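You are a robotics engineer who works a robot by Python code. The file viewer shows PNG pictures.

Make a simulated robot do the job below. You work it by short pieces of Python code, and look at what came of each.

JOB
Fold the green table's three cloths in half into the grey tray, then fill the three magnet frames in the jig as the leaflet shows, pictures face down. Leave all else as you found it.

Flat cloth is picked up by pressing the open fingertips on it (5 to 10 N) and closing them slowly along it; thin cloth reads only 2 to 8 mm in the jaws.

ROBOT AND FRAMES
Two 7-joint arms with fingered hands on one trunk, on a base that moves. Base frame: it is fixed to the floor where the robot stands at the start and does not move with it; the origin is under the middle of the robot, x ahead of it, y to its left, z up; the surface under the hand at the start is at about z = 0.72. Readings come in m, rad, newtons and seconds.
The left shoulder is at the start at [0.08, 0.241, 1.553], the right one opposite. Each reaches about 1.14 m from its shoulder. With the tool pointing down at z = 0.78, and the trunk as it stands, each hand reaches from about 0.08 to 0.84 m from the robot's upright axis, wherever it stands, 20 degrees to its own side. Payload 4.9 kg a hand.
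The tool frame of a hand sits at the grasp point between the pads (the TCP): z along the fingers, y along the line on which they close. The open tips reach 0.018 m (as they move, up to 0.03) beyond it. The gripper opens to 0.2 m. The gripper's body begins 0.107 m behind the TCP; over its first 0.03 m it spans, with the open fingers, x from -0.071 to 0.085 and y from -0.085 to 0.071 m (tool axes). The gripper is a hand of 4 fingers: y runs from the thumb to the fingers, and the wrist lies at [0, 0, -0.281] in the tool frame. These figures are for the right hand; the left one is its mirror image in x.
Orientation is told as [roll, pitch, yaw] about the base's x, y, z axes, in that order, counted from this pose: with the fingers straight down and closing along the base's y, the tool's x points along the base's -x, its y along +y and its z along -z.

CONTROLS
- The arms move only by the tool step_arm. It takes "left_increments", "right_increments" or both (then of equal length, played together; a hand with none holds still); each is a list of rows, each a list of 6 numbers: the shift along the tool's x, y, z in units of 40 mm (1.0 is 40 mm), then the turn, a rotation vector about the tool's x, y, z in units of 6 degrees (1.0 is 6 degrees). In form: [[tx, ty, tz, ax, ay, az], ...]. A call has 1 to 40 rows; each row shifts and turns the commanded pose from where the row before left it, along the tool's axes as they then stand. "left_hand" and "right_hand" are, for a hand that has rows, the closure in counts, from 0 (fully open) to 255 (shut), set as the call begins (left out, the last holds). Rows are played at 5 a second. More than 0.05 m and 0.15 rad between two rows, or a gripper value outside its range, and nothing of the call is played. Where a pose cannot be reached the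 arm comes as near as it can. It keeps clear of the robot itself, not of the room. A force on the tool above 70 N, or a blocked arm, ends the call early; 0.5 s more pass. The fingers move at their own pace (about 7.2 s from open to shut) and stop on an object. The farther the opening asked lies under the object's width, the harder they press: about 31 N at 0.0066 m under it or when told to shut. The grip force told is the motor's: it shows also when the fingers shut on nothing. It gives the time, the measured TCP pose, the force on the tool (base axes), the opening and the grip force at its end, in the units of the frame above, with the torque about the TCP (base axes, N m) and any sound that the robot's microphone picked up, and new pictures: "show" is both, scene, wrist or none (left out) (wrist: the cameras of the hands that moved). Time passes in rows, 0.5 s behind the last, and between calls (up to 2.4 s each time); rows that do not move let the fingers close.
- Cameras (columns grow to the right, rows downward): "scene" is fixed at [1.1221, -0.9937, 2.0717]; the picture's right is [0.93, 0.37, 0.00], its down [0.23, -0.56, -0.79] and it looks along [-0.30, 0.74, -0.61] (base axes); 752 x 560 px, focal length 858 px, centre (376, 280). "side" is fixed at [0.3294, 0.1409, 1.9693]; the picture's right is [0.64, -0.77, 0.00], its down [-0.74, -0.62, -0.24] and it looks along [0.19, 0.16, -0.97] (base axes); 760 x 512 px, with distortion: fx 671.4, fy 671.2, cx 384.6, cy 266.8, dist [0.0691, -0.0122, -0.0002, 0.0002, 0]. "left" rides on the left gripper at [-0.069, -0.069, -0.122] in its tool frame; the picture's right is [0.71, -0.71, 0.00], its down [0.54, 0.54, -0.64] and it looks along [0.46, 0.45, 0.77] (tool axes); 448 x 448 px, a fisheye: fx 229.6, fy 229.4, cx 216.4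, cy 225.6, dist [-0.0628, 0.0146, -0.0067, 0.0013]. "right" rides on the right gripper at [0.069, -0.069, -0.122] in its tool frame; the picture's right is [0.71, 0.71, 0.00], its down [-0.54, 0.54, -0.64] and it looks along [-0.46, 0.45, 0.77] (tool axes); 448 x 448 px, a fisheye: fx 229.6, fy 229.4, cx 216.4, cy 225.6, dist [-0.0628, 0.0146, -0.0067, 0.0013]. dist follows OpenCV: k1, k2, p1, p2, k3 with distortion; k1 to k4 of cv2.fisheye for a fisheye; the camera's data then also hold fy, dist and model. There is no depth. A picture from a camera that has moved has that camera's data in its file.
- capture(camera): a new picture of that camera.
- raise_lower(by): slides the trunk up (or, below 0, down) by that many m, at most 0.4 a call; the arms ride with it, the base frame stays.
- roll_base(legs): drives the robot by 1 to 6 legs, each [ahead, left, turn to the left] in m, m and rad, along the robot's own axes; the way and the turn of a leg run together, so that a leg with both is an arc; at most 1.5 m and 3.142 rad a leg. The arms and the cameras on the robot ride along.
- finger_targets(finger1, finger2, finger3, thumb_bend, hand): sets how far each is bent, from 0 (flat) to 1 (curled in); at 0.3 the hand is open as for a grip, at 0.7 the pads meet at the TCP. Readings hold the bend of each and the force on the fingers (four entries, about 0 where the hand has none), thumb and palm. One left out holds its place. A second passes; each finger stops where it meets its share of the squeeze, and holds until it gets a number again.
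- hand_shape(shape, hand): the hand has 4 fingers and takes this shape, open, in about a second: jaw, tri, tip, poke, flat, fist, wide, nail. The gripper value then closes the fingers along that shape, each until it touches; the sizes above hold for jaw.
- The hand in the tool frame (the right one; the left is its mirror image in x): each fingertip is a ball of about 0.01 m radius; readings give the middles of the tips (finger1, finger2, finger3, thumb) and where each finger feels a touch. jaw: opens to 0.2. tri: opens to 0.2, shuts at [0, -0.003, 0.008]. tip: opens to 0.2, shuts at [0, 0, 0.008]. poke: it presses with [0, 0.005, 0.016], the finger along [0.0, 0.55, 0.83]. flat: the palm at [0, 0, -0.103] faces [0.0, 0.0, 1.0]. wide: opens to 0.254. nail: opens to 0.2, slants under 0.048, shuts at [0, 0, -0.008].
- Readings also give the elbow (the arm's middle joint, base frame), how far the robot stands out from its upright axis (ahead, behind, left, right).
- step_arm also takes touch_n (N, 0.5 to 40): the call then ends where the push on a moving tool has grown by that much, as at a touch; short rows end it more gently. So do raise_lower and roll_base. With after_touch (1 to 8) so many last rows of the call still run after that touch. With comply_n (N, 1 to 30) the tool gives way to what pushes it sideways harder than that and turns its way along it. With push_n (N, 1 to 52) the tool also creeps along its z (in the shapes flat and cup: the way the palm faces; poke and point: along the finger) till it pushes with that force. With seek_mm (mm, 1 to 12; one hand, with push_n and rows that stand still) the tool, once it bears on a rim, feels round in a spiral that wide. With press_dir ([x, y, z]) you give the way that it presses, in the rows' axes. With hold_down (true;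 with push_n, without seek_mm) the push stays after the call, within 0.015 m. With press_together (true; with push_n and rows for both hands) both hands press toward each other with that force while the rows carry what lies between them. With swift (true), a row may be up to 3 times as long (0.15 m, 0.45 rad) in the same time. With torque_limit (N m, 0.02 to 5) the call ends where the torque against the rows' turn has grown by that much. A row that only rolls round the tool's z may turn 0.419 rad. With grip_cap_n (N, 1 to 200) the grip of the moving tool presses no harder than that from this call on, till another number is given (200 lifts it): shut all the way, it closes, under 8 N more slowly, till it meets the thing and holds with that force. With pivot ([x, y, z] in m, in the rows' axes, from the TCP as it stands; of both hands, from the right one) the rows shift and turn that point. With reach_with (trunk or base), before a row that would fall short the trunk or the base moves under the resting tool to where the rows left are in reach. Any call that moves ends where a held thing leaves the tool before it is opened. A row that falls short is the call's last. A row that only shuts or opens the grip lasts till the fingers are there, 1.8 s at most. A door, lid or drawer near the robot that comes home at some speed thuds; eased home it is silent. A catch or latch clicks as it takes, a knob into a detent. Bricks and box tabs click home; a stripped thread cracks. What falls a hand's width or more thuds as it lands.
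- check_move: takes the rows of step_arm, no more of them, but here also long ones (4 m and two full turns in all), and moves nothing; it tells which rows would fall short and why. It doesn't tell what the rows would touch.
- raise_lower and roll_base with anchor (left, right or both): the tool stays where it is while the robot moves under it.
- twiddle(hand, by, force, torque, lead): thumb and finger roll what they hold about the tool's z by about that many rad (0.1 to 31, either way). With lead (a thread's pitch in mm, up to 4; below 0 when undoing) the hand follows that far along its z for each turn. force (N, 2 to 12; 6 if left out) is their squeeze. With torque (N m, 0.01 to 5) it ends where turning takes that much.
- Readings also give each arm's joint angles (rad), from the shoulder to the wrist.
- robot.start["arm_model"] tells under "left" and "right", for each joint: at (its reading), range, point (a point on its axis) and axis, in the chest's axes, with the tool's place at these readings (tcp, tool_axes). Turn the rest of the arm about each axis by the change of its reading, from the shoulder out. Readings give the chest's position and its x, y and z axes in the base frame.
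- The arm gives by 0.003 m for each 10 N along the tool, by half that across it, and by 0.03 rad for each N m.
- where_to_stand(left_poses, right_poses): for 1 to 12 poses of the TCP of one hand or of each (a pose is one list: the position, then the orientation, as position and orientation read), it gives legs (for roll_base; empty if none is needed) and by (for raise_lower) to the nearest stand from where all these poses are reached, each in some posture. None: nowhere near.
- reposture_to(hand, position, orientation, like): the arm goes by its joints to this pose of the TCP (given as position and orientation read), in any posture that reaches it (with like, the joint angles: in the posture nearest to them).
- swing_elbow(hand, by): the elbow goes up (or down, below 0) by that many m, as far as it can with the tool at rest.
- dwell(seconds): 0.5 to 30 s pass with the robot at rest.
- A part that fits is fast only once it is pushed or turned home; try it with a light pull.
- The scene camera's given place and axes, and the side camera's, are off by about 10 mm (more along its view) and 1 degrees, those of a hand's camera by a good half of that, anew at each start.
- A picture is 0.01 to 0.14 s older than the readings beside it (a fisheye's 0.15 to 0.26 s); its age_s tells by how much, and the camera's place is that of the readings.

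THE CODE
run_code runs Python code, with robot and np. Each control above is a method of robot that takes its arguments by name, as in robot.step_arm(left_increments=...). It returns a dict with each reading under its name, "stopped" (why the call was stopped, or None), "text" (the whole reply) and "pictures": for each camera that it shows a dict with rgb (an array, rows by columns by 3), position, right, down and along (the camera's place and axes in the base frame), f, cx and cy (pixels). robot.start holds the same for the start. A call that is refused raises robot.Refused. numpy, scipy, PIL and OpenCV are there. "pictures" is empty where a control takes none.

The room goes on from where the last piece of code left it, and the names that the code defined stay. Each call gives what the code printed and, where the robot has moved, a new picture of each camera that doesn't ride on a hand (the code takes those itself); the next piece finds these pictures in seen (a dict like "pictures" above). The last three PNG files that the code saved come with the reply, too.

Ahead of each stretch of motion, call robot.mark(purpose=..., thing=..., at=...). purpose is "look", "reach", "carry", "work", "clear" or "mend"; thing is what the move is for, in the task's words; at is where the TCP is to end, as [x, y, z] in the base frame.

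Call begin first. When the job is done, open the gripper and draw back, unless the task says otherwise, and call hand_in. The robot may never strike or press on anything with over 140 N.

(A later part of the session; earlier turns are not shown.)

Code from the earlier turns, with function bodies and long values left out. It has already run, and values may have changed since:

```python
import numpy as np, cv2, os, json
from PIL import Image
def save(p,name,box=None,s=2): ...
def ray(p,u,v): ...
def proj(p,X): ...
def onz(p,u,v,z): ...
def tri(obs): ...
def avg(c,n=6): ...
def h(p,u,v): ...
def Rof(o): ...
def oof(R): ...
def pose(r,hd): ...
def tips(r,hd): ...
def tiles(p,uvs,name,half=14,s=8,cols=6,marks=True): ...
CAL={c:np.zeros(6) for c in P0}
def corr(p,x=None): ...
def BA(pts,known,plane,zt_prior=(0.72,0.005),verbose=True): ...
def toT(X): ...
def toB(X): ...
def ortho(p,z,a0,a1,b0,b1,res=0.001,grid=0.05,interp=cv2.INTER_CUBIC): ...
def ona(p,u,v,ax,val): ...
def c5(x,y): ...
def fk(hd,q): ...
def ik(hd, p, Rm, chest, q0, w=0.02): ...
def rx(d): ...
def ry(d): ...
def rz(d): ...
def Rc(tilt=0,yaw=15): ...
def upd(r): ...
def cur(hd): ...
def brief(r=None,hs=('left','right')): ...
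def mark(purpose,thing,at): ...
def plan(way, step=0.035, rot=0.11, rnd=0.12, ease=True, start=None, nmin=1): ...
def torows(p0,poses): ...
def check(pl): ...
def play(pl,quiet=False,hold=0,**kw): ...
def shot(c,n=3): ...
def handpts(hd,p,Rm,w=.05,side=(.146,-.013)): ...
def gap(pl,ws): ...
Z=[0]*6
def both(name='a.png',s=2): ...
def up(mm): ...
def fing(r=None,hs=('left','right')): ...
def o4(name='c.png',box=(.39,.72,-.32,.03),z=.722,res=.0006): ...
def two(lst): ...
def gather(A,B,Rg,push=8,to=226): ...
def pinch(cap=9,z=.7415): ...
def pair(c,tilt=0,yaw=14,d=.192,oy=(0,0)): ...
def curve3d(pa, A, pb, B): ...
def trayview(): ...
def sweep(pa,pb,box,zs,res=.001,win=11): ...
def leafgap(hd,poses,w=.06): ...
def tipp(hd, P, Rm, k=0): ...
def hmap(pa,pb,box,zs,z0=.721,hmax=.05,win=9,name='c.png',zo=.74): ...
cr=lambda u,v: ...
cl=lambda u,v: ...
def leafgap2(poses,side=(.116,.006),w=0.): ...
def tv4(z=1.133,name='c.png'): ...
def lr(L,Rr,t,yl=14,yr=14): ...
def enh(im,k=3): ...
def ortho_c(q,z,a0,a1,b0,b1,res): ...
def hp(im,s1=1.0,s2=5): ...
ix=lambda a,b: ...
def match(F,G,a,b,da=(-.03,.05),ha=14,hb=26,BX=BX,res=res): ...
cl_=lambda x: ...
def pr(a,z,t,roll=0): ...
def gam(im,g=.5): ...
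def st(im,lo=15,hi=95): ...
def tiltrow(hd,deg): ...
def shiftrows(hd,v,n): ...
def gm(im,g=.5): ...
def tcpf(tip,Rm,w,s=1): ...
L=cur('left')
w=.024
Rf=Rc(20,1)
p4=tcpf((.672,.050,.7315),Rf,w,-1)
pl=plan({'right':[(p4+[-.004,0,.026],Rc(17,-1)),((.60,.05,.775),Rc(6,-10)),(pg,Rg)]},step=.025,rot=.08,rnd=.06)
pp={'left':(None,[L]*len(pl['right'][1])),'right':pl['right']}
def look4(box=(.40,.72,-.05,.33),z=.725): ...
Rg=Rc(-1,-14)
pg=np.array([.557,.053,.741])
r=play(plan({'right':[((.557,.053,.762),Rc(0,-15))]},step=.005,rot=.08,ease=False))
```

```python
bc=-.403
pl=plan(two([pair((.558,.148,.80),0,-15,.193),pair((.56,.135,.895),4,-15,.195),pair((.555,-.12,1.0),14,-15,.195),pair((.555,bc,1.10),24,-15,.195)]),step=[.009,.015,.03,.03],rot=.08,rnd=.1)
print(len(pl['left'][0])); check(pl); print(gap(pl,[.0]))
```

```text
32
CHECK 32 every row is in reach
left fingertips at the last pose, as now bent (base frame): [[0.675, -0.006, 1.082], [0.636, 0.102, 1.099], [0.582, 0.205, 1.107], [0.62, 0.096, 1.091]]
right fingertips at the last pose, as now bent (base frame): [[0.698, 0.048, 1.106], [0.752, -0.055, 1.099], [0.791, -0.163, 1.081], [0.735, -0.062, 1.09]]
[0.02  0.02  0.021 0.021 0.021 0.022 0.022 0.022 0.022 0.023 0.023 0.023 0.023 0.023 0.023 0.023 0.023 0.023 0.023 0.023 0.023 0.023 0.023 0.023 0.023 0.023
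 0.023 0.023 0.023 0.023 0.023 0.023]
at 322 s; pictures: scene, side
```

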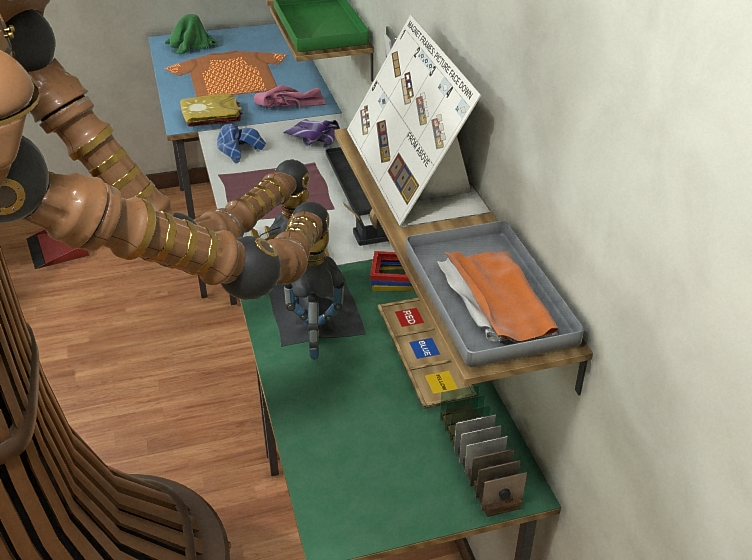

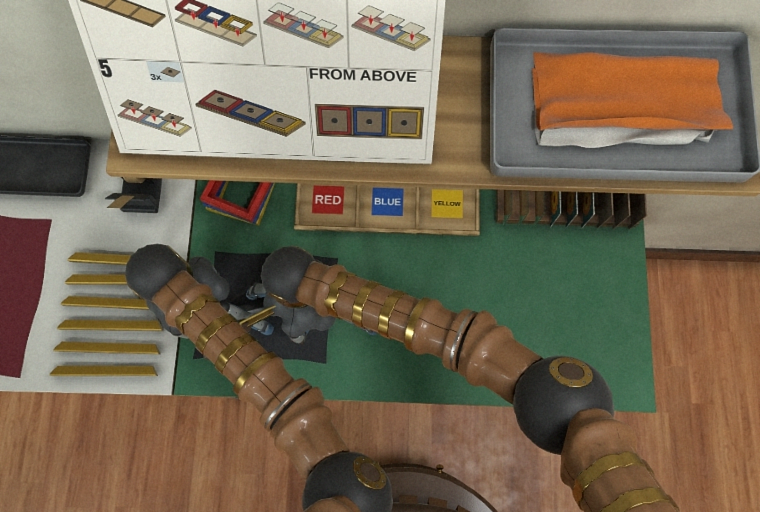

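```python
mark('carry','dark cloth',(.555,bc,1.10))
r=play(pl); fing(r)
H={c:shot(c) for c in CAL}
Image.fromarray(np.hstack([cv2.resize(gm(H[c]['rgb']),None,fx=2,fy=2,interpolation=cv2.INTER_CUBIC) for c in('left','right')])).save('b.png')
save(gm(H['scene']['rgb'],.7),'a.png',box=(220,200,520,500),s=3.5)
```

```text
t 329.7 stopped: None
  left p [ 0.5553 -0.3061  1.1001] z [ 0.4   -0.005 -0.917] y [ 0.885 -0.259  0.388] F [1.2 0.1 0.2] w 0.0085 g 9.1 elb [ 0.04 -0.3   1.26] q [-1.71  1.04  1.44  1.91 -1.06 -1.44 -0.35]
  right p [ 0.5511 -0.5015  1.0992] z [ 0.408  0.003 -0.913] y [ 0.881 -0.262  0.393] F [-0.3  1.6  0.3] w 0.0148 g 9.2 elb [ 0.15 -0.8   1.32] q [ 1.42  1.22 -1.74  2.33  0.87 -1.42  1.17]
  >> left joints allow a turn about the tool's z of: [3.142, -1.92]
  >> right joints allow a turn about the tool's z of: [2.618, -3.491]
   left ff [0.0, 0.1, 0.0, 0.1, 0.0, 0.1] tips [[-0.1158, 0.0001, 0.0058], [0.0001, 0.0089, 0.0052], [0.1156, -0.0009, 0.0061], [-0.0004, -0.0091, 0.0062]]
   right ff [0.1, 0.1, 0.0, 0.1, 0.1, 0.1] tips [[0.116, -0.0003, 0.0067], [-0.0001, 0.0091, 0.0037], [-0.1159, 0.0001, 0.0064], [-0.0004, -0.0108, 0.0051]]
at 330 s; pictures: scene, side, b.png, a.png
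```

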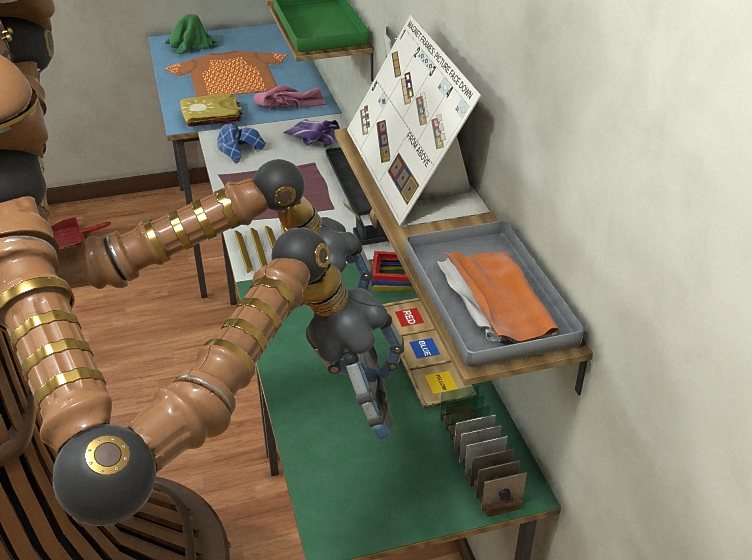

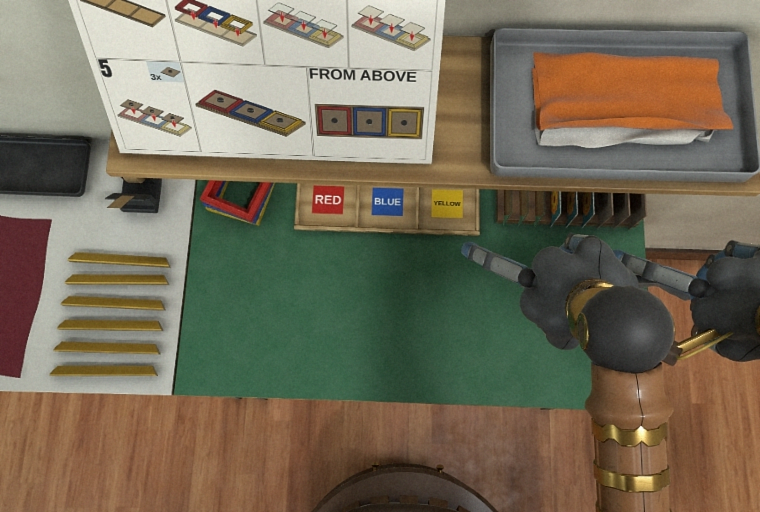

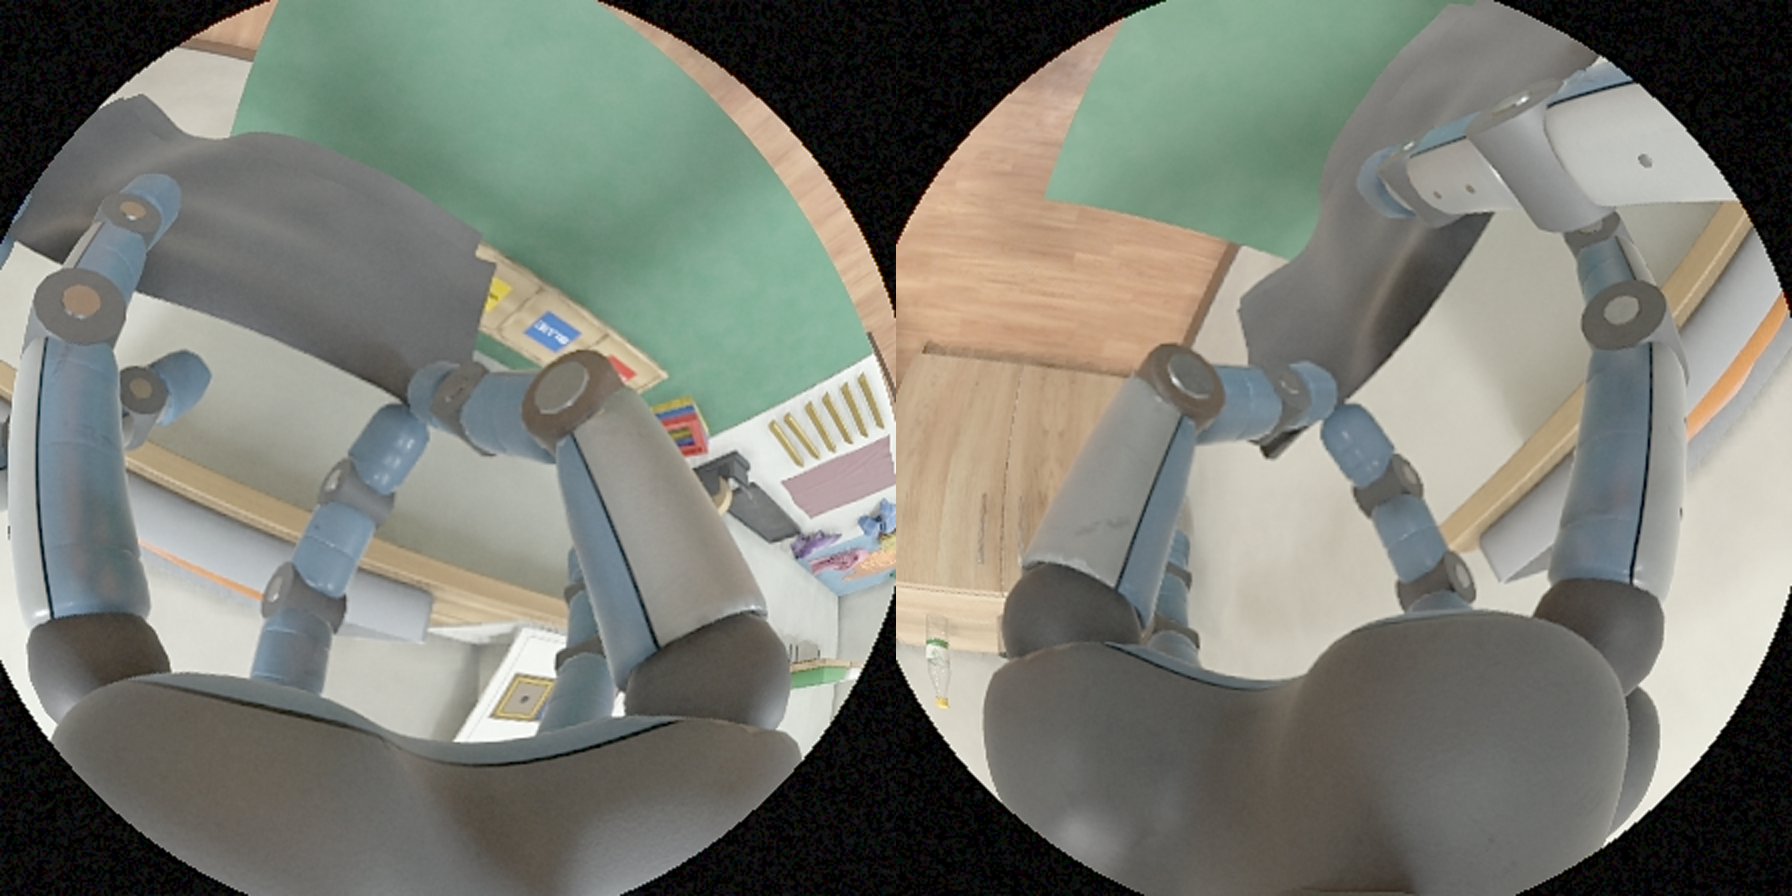

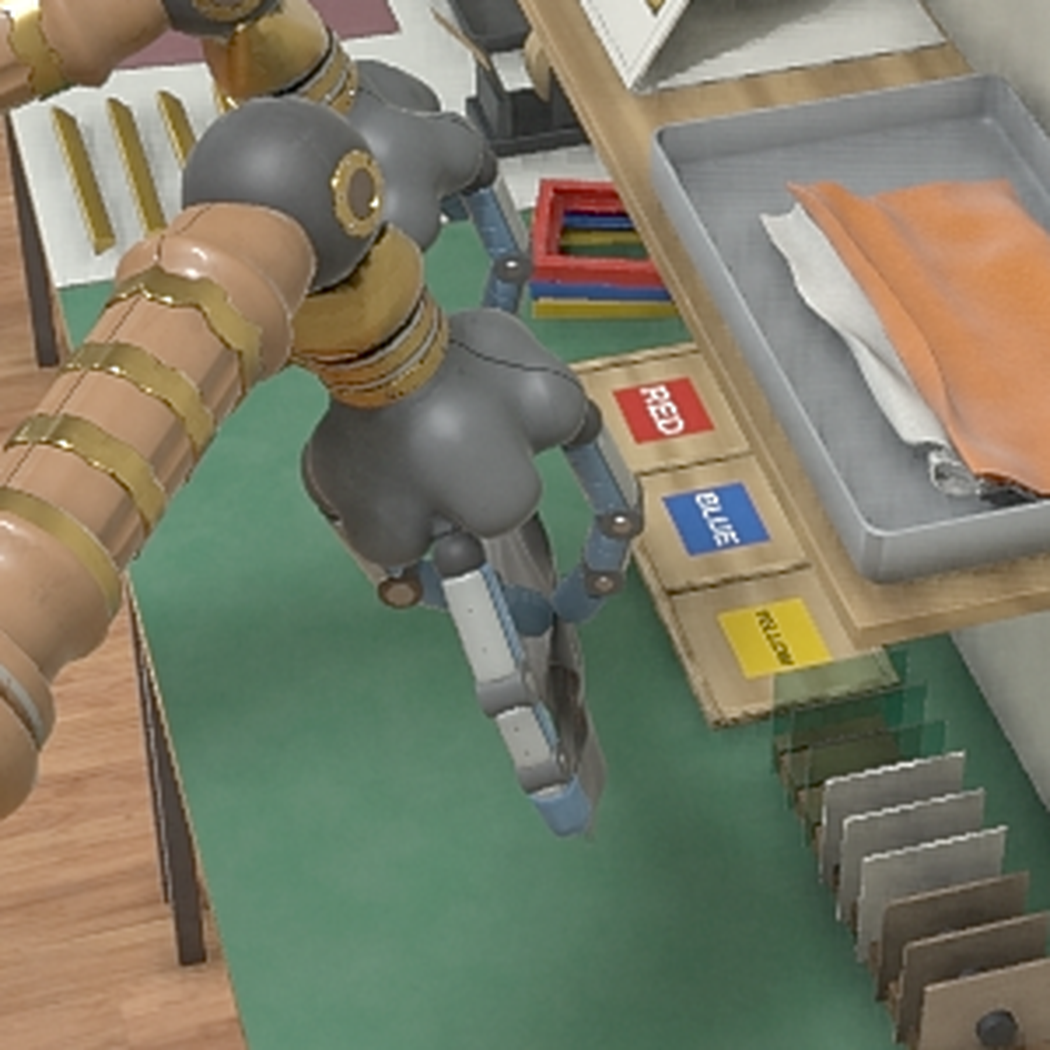

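```python
for nm,u,v in (('nearL',495/2,265/2),('farL',480/2,232/2)):
    for a in (.555,.562,.57): print(nm,ona(H['left'],u,v,0,a))
save(gm(H['left']['rgb'],.6),'a.png',box=(0,30,280,240),s=4)
save(gm(H['right']['rgb'],.6),'b.png',box=(130,0,380,250),s=4)
```

```text
nearL [ 0.555  -0.2967  0.9915]
nearL [ 0.562  -0.2934  0.9811]
nearL [ 0.57   -0.2897  0.9692]
farL [ 0.555  -0.3086  0.9705]
farL [ 0.562  -0.306   0.9589]
farL [ 0.57   -0.303   0.9457]
at 330 s; pictures: a.png, b.png
```

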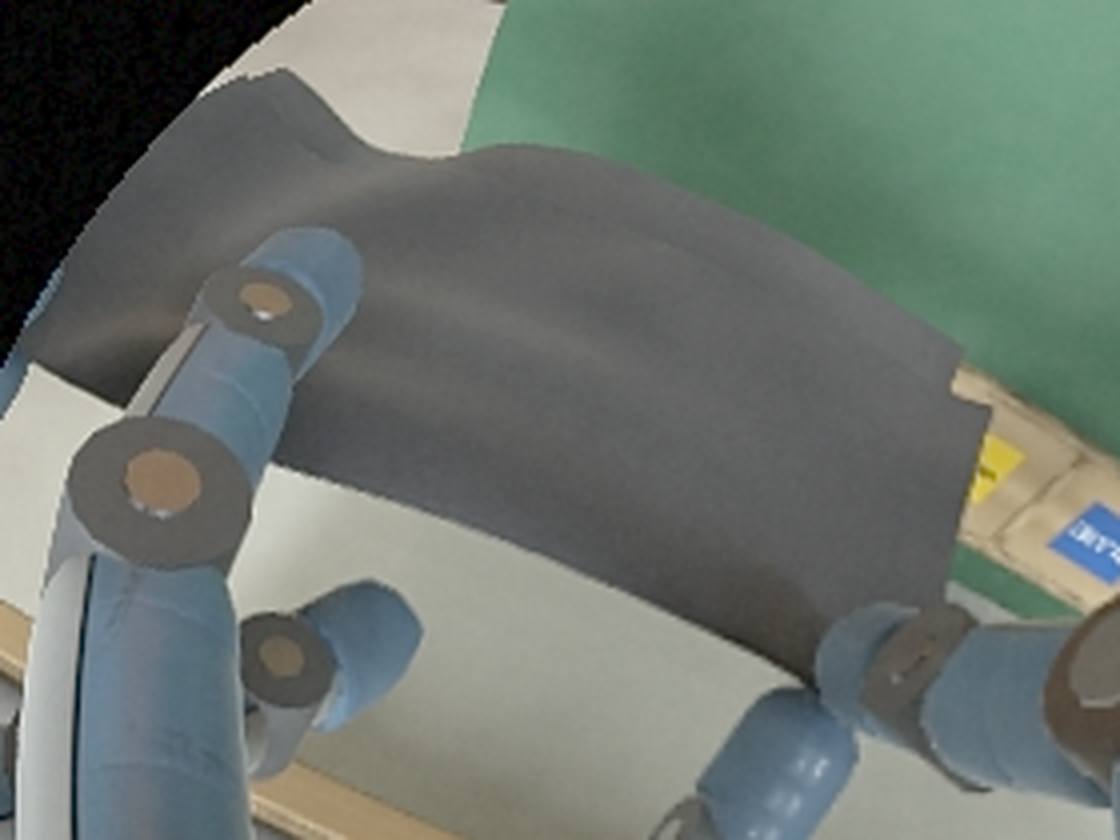

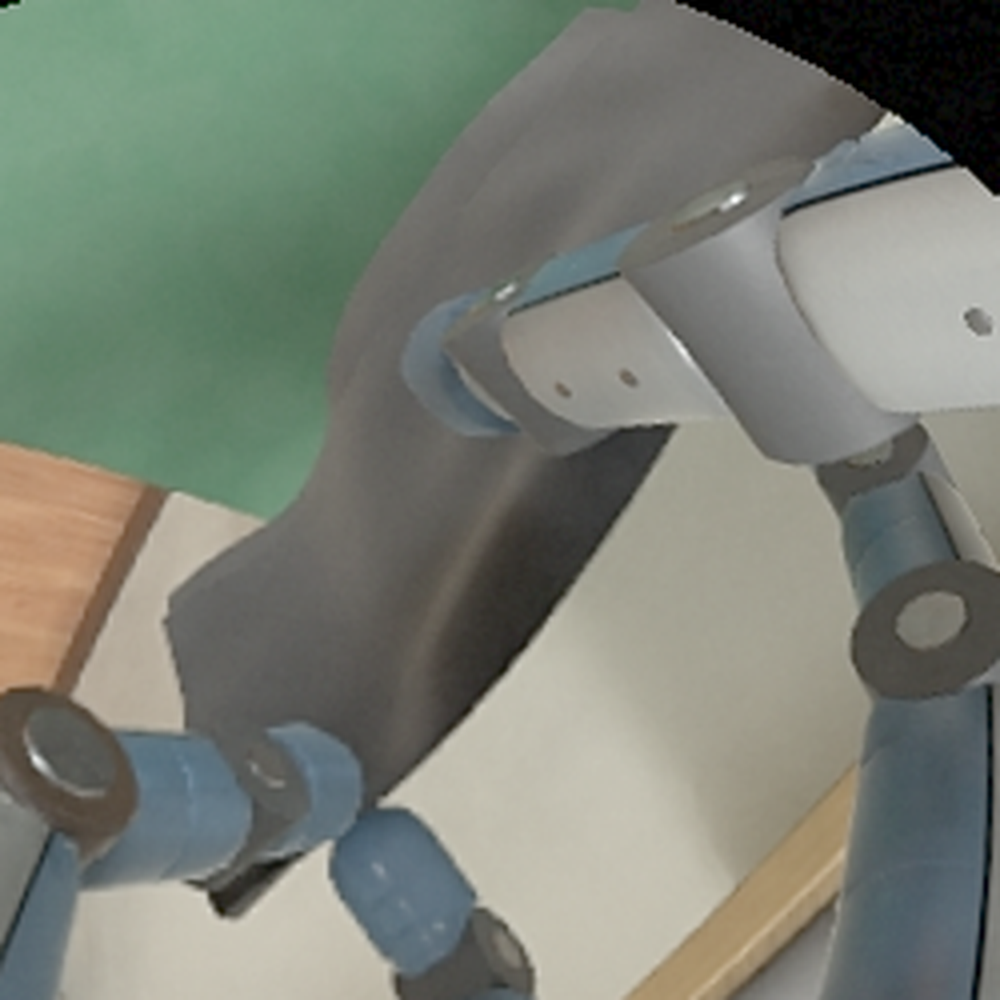

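```python
bc=-.400; D=.195
def pr(a,z,t,roll=0,b=None,d=None):
    l,r=pair((a,bc if b is None else b,z),t,-15,d or D); return (l[0],rx(-roll)@l[1]),(r[0],rx(roll)@r[1])
A1=[pr(.60,1.315,40),pr(.80,1.322,42),pr(.829,1.298,42)]
A2=[pr(.831,1.273,42),pr(.844,1.247,42),pr(.833,1.236,41),pr(.810,1.217,38),pr(.785,1.202,30),pr(.760,1.185,17,2),pr(.740,1.170,4,5)]
pl=plan(two(A1+A2),step=[.03,.03,.015]+[.01]*7,rot=.07,rnd=.08)
print(len(pl['left'][0])); 
pl1=plan(two(A1),step=[.03,.03,.015],rot=.07,rnd=.1); check(pl1)
pl2=plan(two(A1+A2),step=.04,rot=.12,rnd=.03); check(pl2)
print(gap(pl,[0])); print(leafgap2(pl['left'][1]))
print('maxa',[max(((handpts(hd,*q,0,(.116,.006)))[:,0]+handpts(hd,*q,0,(.116,.006))[:,3]).max() for q in pl[hd][1]).round(3) for hd in pl])
rel=[pr(.740,1.170,4,5,b=bc-db)[0] for db in(0,.005,.01,.015)]
print(leafgap2(rel,(.146,-.013),.04))
for hd in pl: print(hd,np.array([(handpts(hd,*q,0,(.116,.006))[:,2]-handpts(hd,*q,0,(.116,.006))[:,3]).min() for q in pl[hd][1]])[-20:].round(3))
```

```text
38
CHECK 19 every row is in reach
left fingertips at the last pose, as now bent (base frame): [[0.895, 0.168, 1.274], [0.85, 0.271, 1.301], [0.793, 0.372, 1.315], [0.837, 0.267, 1.288]]
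right fingertips at the last pose, as now bent (base frame): [[0.912, 0.219, 1.314], [0.968, 0.117, 1.302], [1.014, 0.014, 1.275], [0.954, 0.113, 1.288]]
CHECK 21 every row is in reach
left fingertips at the last pose, as now bent (base frame): [[0.816, 0.107, 1.171], [0.779, 0.217, 1.166], [0.726, 0.32, 1.157], [0.762, 0.21, 1.164]]
right fingertips at the last pose, as now bent (base frame): [[0.845, 0.167, 1.176], [0.898, 0.063, 1.167], [0.934, -0.047, 1.153], [0.88, 0.056, 1.165]]
[0.022 0.022 0.023 0.023 0.023 0.023 0.023 0.023 0.023 0.023 0.023 0.023 0.023 0.023 0.023 0.023 0.023 0.023 0.023 0.023 0.023 0.023 0.023 0.023 0.023 0.023
 0.023 0.023 0.023 0.023 0.023 0.023 0.022 0.022 0.022 0.023 0.023 0.023]
[0.111 0.108 0.111 0.12  0.129 0.138 0.148 0.153 0.141 0.118 0.095 0.073 0.054 0.041 0.036 0.04  0.046 0.052 0.055 0.058 0.061 0.066 0.069 0.069 0.068 0.066
 0.065 0.063 0.061 0.06  0.058 0.057 0.056 0.056 0.055 0.055 0.055 0.054]
maxa [np.float64(0.881), np.float64(0.881)]
[0.032 0.035 0.039 0.042]
left [1.246 1.236 1.227 1.218 1.21  1.203 1.196 1.19  1.184 1.179 1.175 1.171 1.168 1.165 1.163 1.159 1.155 1.151 1.147 1.143]
right [1.246 1.236 1.227 1.218 1.21  1.203 1.196 1.19  1.184 1.179 1.175 1.171 1.167 1.162 1.158 1.153 1.149 1.144 1.141 1.139]
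at 330 s; pictures: scene, side
```

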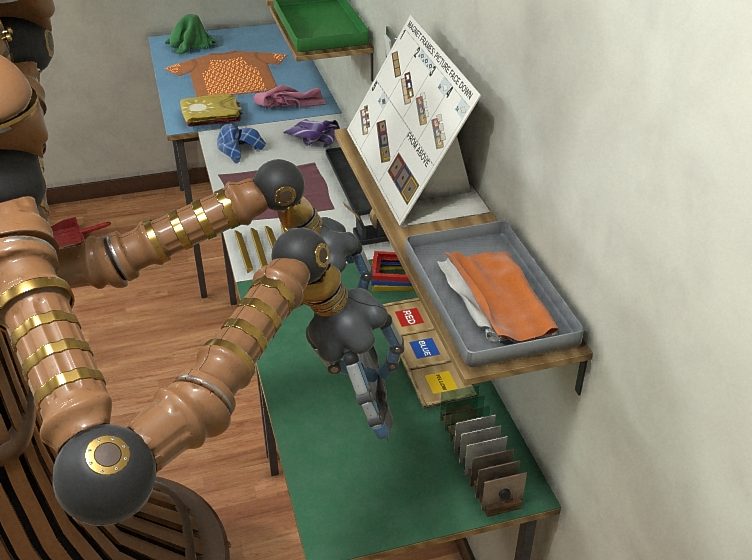

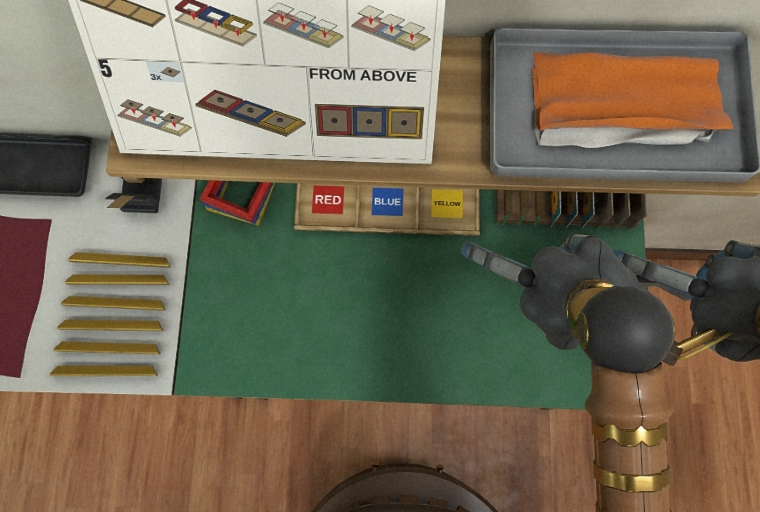

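```python
mark('carry','dark cloth into the grey tray',(.829,bc,1.298))
r=play(pl1)
def hands2(g=.6):
    H={c:shot(c) for c in CAL}
    Image.fromarray(np.hstack([cv2.resize(gm(H[c]['rgb'],g),None,fx=2,fy=2,interpolation=cv2.INTER_CUBIC) for c in('left','right')])).save('b.png'); return H
H=hands2()
save(gm(H['scene']['rgb'],.7),'a.png',box=(380,140,640,400),s=4)
```

```text
t 334.3 stopped: None
  left p [ 0.828  -0.3031  1.2984] z [ 0.668  0.008 -0.745] y [ 0.72  -0.262  0.643] F [ 0.4 -0.9  1.7] w 0.0085 g 9.4 elb [ 0.24 -0.3   1.37] q [-1.2   1.28  1.13  1.44 -1.14 -1.21 -0.35]
  right p [ 0.8286 -0.4975  1.2985] z [ 0.67  -0.    -0.743] y [ 0.717 -0.257  0.647] F [-0.9  1.5  0.8] w 0.0148 g 9.3 elb [ 0.32 -0.74  1.42] q [ 1.01  1.4  -1.36  1.82  0.94 -1.28  1.05]
  >> left joints allow a turn about the tool's z of: [4.189, -3.316]
  >> right joints allow a turn about the tool's z of: [2.793, -4.014]
at 335 s; pictures: scene, side, b.png, a.png
```

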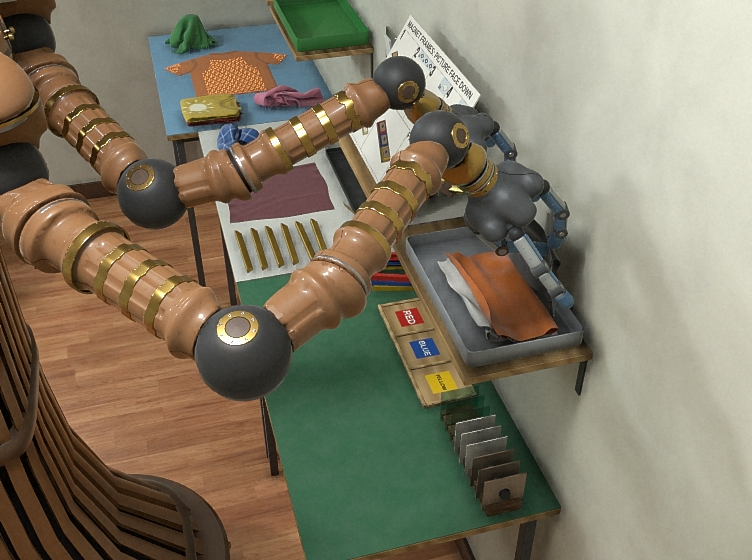

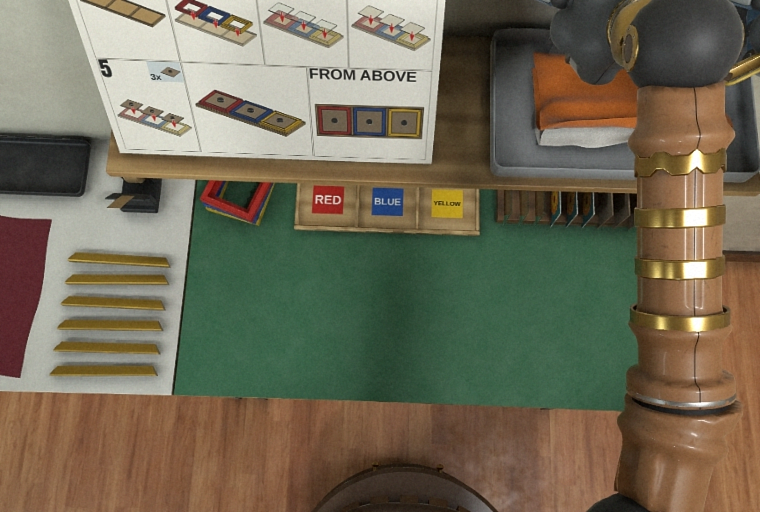

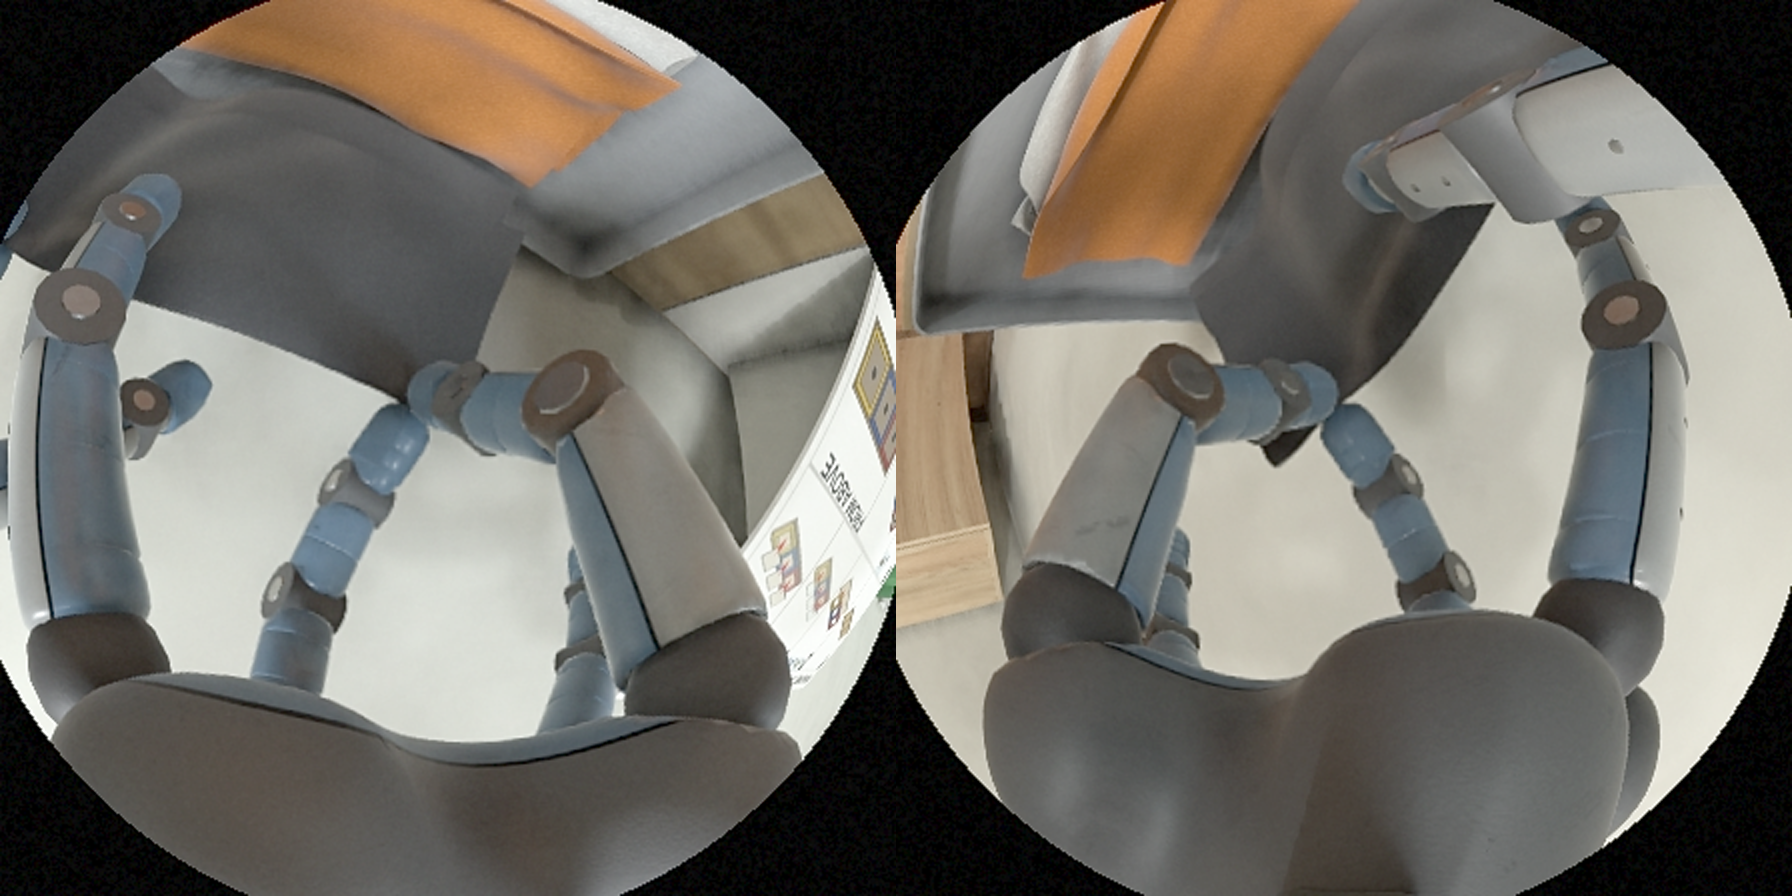

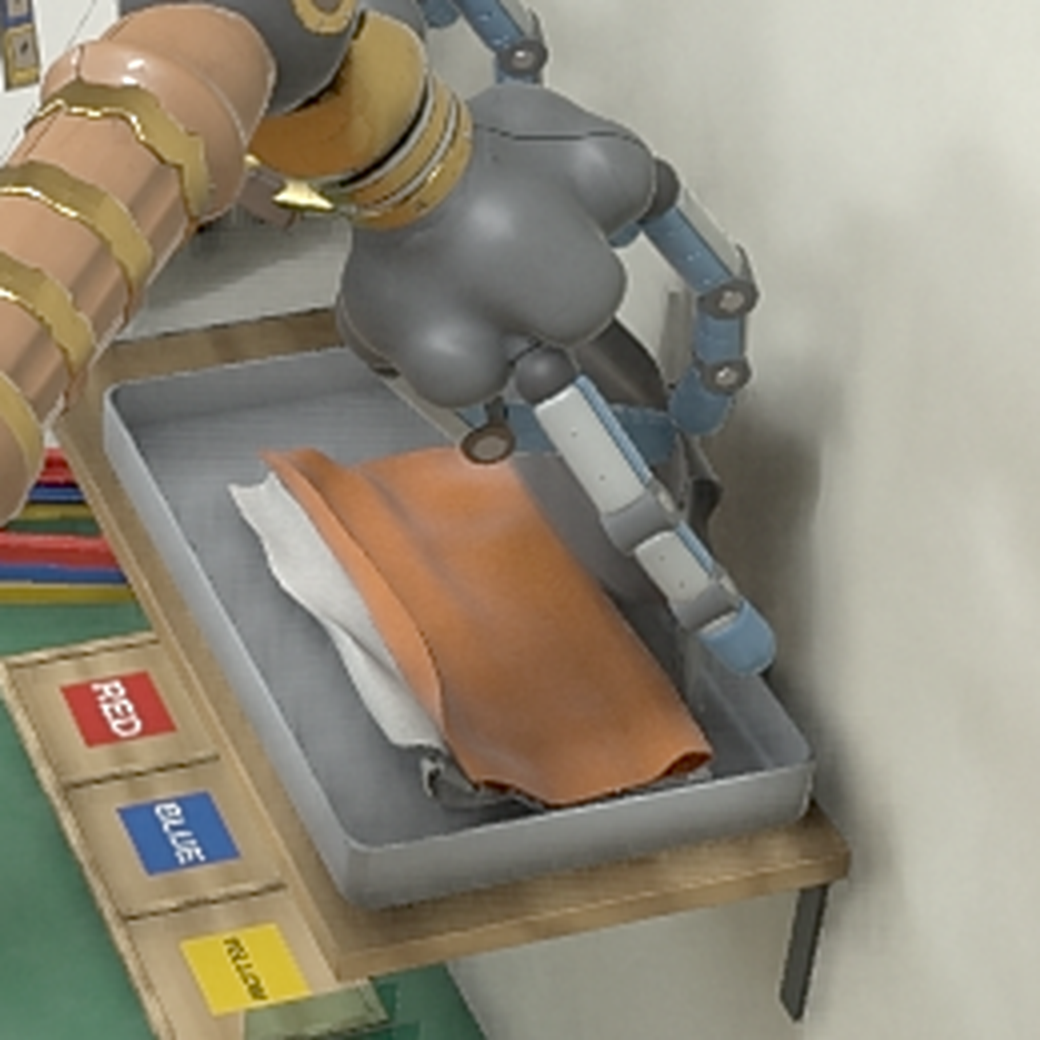

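```python
H={c:shot(c,8) for c in CAL}
save(st(H['left']['rgb'],20,110),'a.png',box=(20,0,300,200),s=4)
save(st(H['right']['rgb'],20,110),'b.png',box=(110,0,380,240),s=4)
```

```text
at 336 s; pictures: a.png, b.png
```

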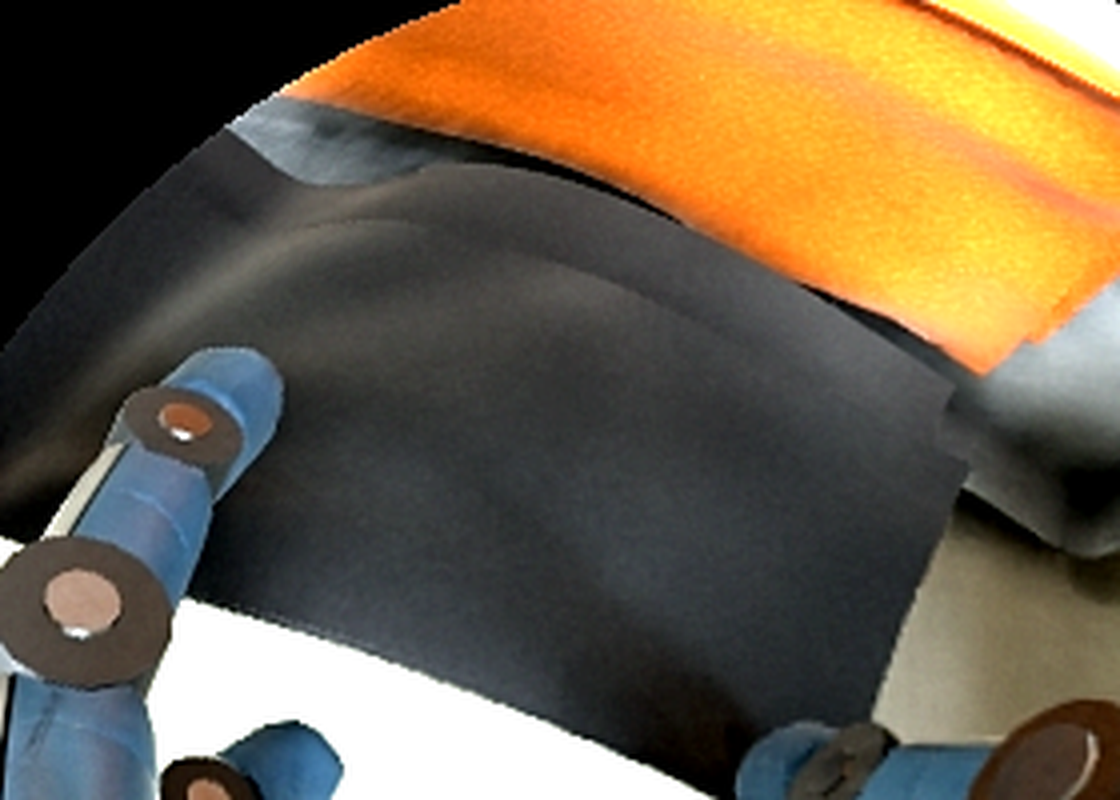

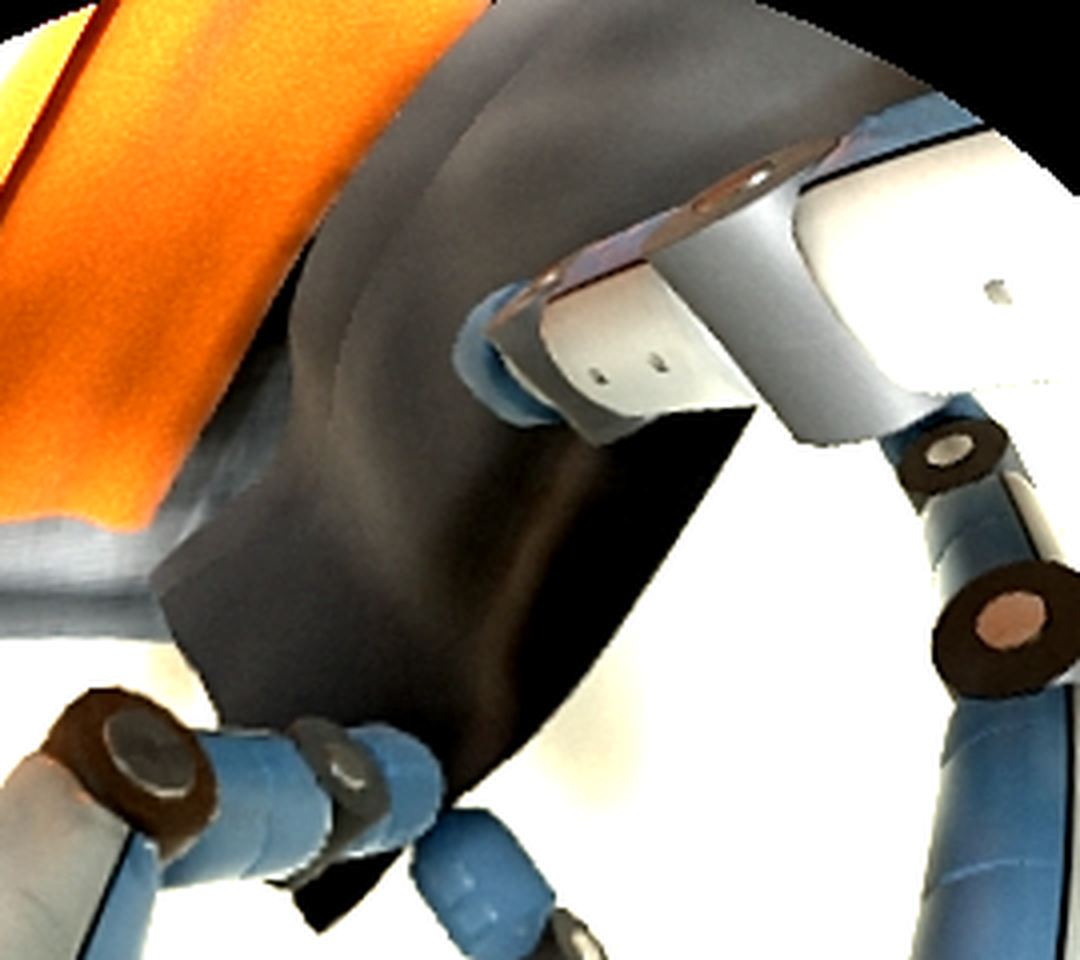

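```python
for nm,(u,v) in dict(farL=(955,388),far2=(700,232),far3=(490,165),far4=(330,186),far5=(230,130)).items():
    print(nm,ona(H['left'],20+u/4,v/4,2,1.157))
for nm,(u,v) in dict(nearL=(968,463),n2=(700,320),n3=(400,222)).items():
    print(nm,ona(H['left'],20+u/4,v/4,2,1.185))
for nm,(u,v) in dict(farR=(150,575),f2=(285,465),f3=(292,310),f4=(400,110)).items():
    print(nm,ona(H['right'],110+u/4,v/4,2,1.157))
for nm,(u,v) in dict(nearR=(160,598),n2=(332,430),n3=(440,165)).items():
    print(nm,ona(H['right'],110+u/4,v/4,2,1.185))
```

```text
farL [ 0.8461 -0.2999  1.157 ]
far2 [ 0.8393 -0.3762  1.157 ]
far3 [ 0.843  -0.4351  1.157 ]
far4 [ 0.8684 -0.4863  1.157 ]
far5 [ 0.852  -0.5258  1.157 ]
nearL [ 0.8397 -0.2927  1.185 ]
n2 [ 0.8407 -0.3635  1.185 ]
n3 [ 0.8456 -0.4433  1.185 ]
farR [ 0.8524 -0.5235  1.157 ]
f2 [ 0.8795 -0.4816  1.157 ]
f3 [ 0.8541 -0.4366  1.157 ]
f4 [ 0.8478 -0.3728  1.157 ]
nearR [ 0.8383 -0.5145  1.185 ]
n2 [ 0.8636 -0.4594  1.185 ]
n3 [ 0.8469 -0.3852  1.185 ]
at 336 s; pictures: none, as the robot has not moved
```

```python
A2a=[pr(.826,1.285,42),pr(.830,1.272,42),pr(.844,1.245,42),pr(.833,1.233,41),pr(.810,1.214,38)]
mark('carry','dark cloth into the grey tray',(.74,bc,1.17))
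r=play(plan(two(A2a),step=.009,rot=.07,rnd=.06))
H=hands2(.55)
save(gm(H['scene']['rgb'],.7),'a.png',box=(380,140,640,400),s=4)
```

```text
t 338.9 stopped: None
  left p [ 0.8112 -0.3024  1.2145] z [ 0.618 -0.003 -0.786] y [ 0.758 -0.264  0.596] F [ 2.3 -0.8  1.2] w 0.0085 g 8.8 elb [ 0.23 -0.29  1.34] q [-1.22  1.19  1.2   1.44 -1.07 -1.2  -0.35]
  right p [ 0.8102 -0.498   1.2143] z [ 0.619 -0.004 -0.786] y [ 0.759 -0.257  0.599] F [-0.7  2.5  1.1] w 0.0148 g 8.9 elb [ 0.31 -0.74  1.38] q [ 1.03  1.32 -1.46  1.82  0.89 -1.25  1.05]
  >> left joints allow a turn about the tool's z of: [4.363, -3.491]
  >> right joints allow a turn about the tool's z of: [2.793, -4.189]
at 339 s; pictures: scene, side, b.png, a.png
```

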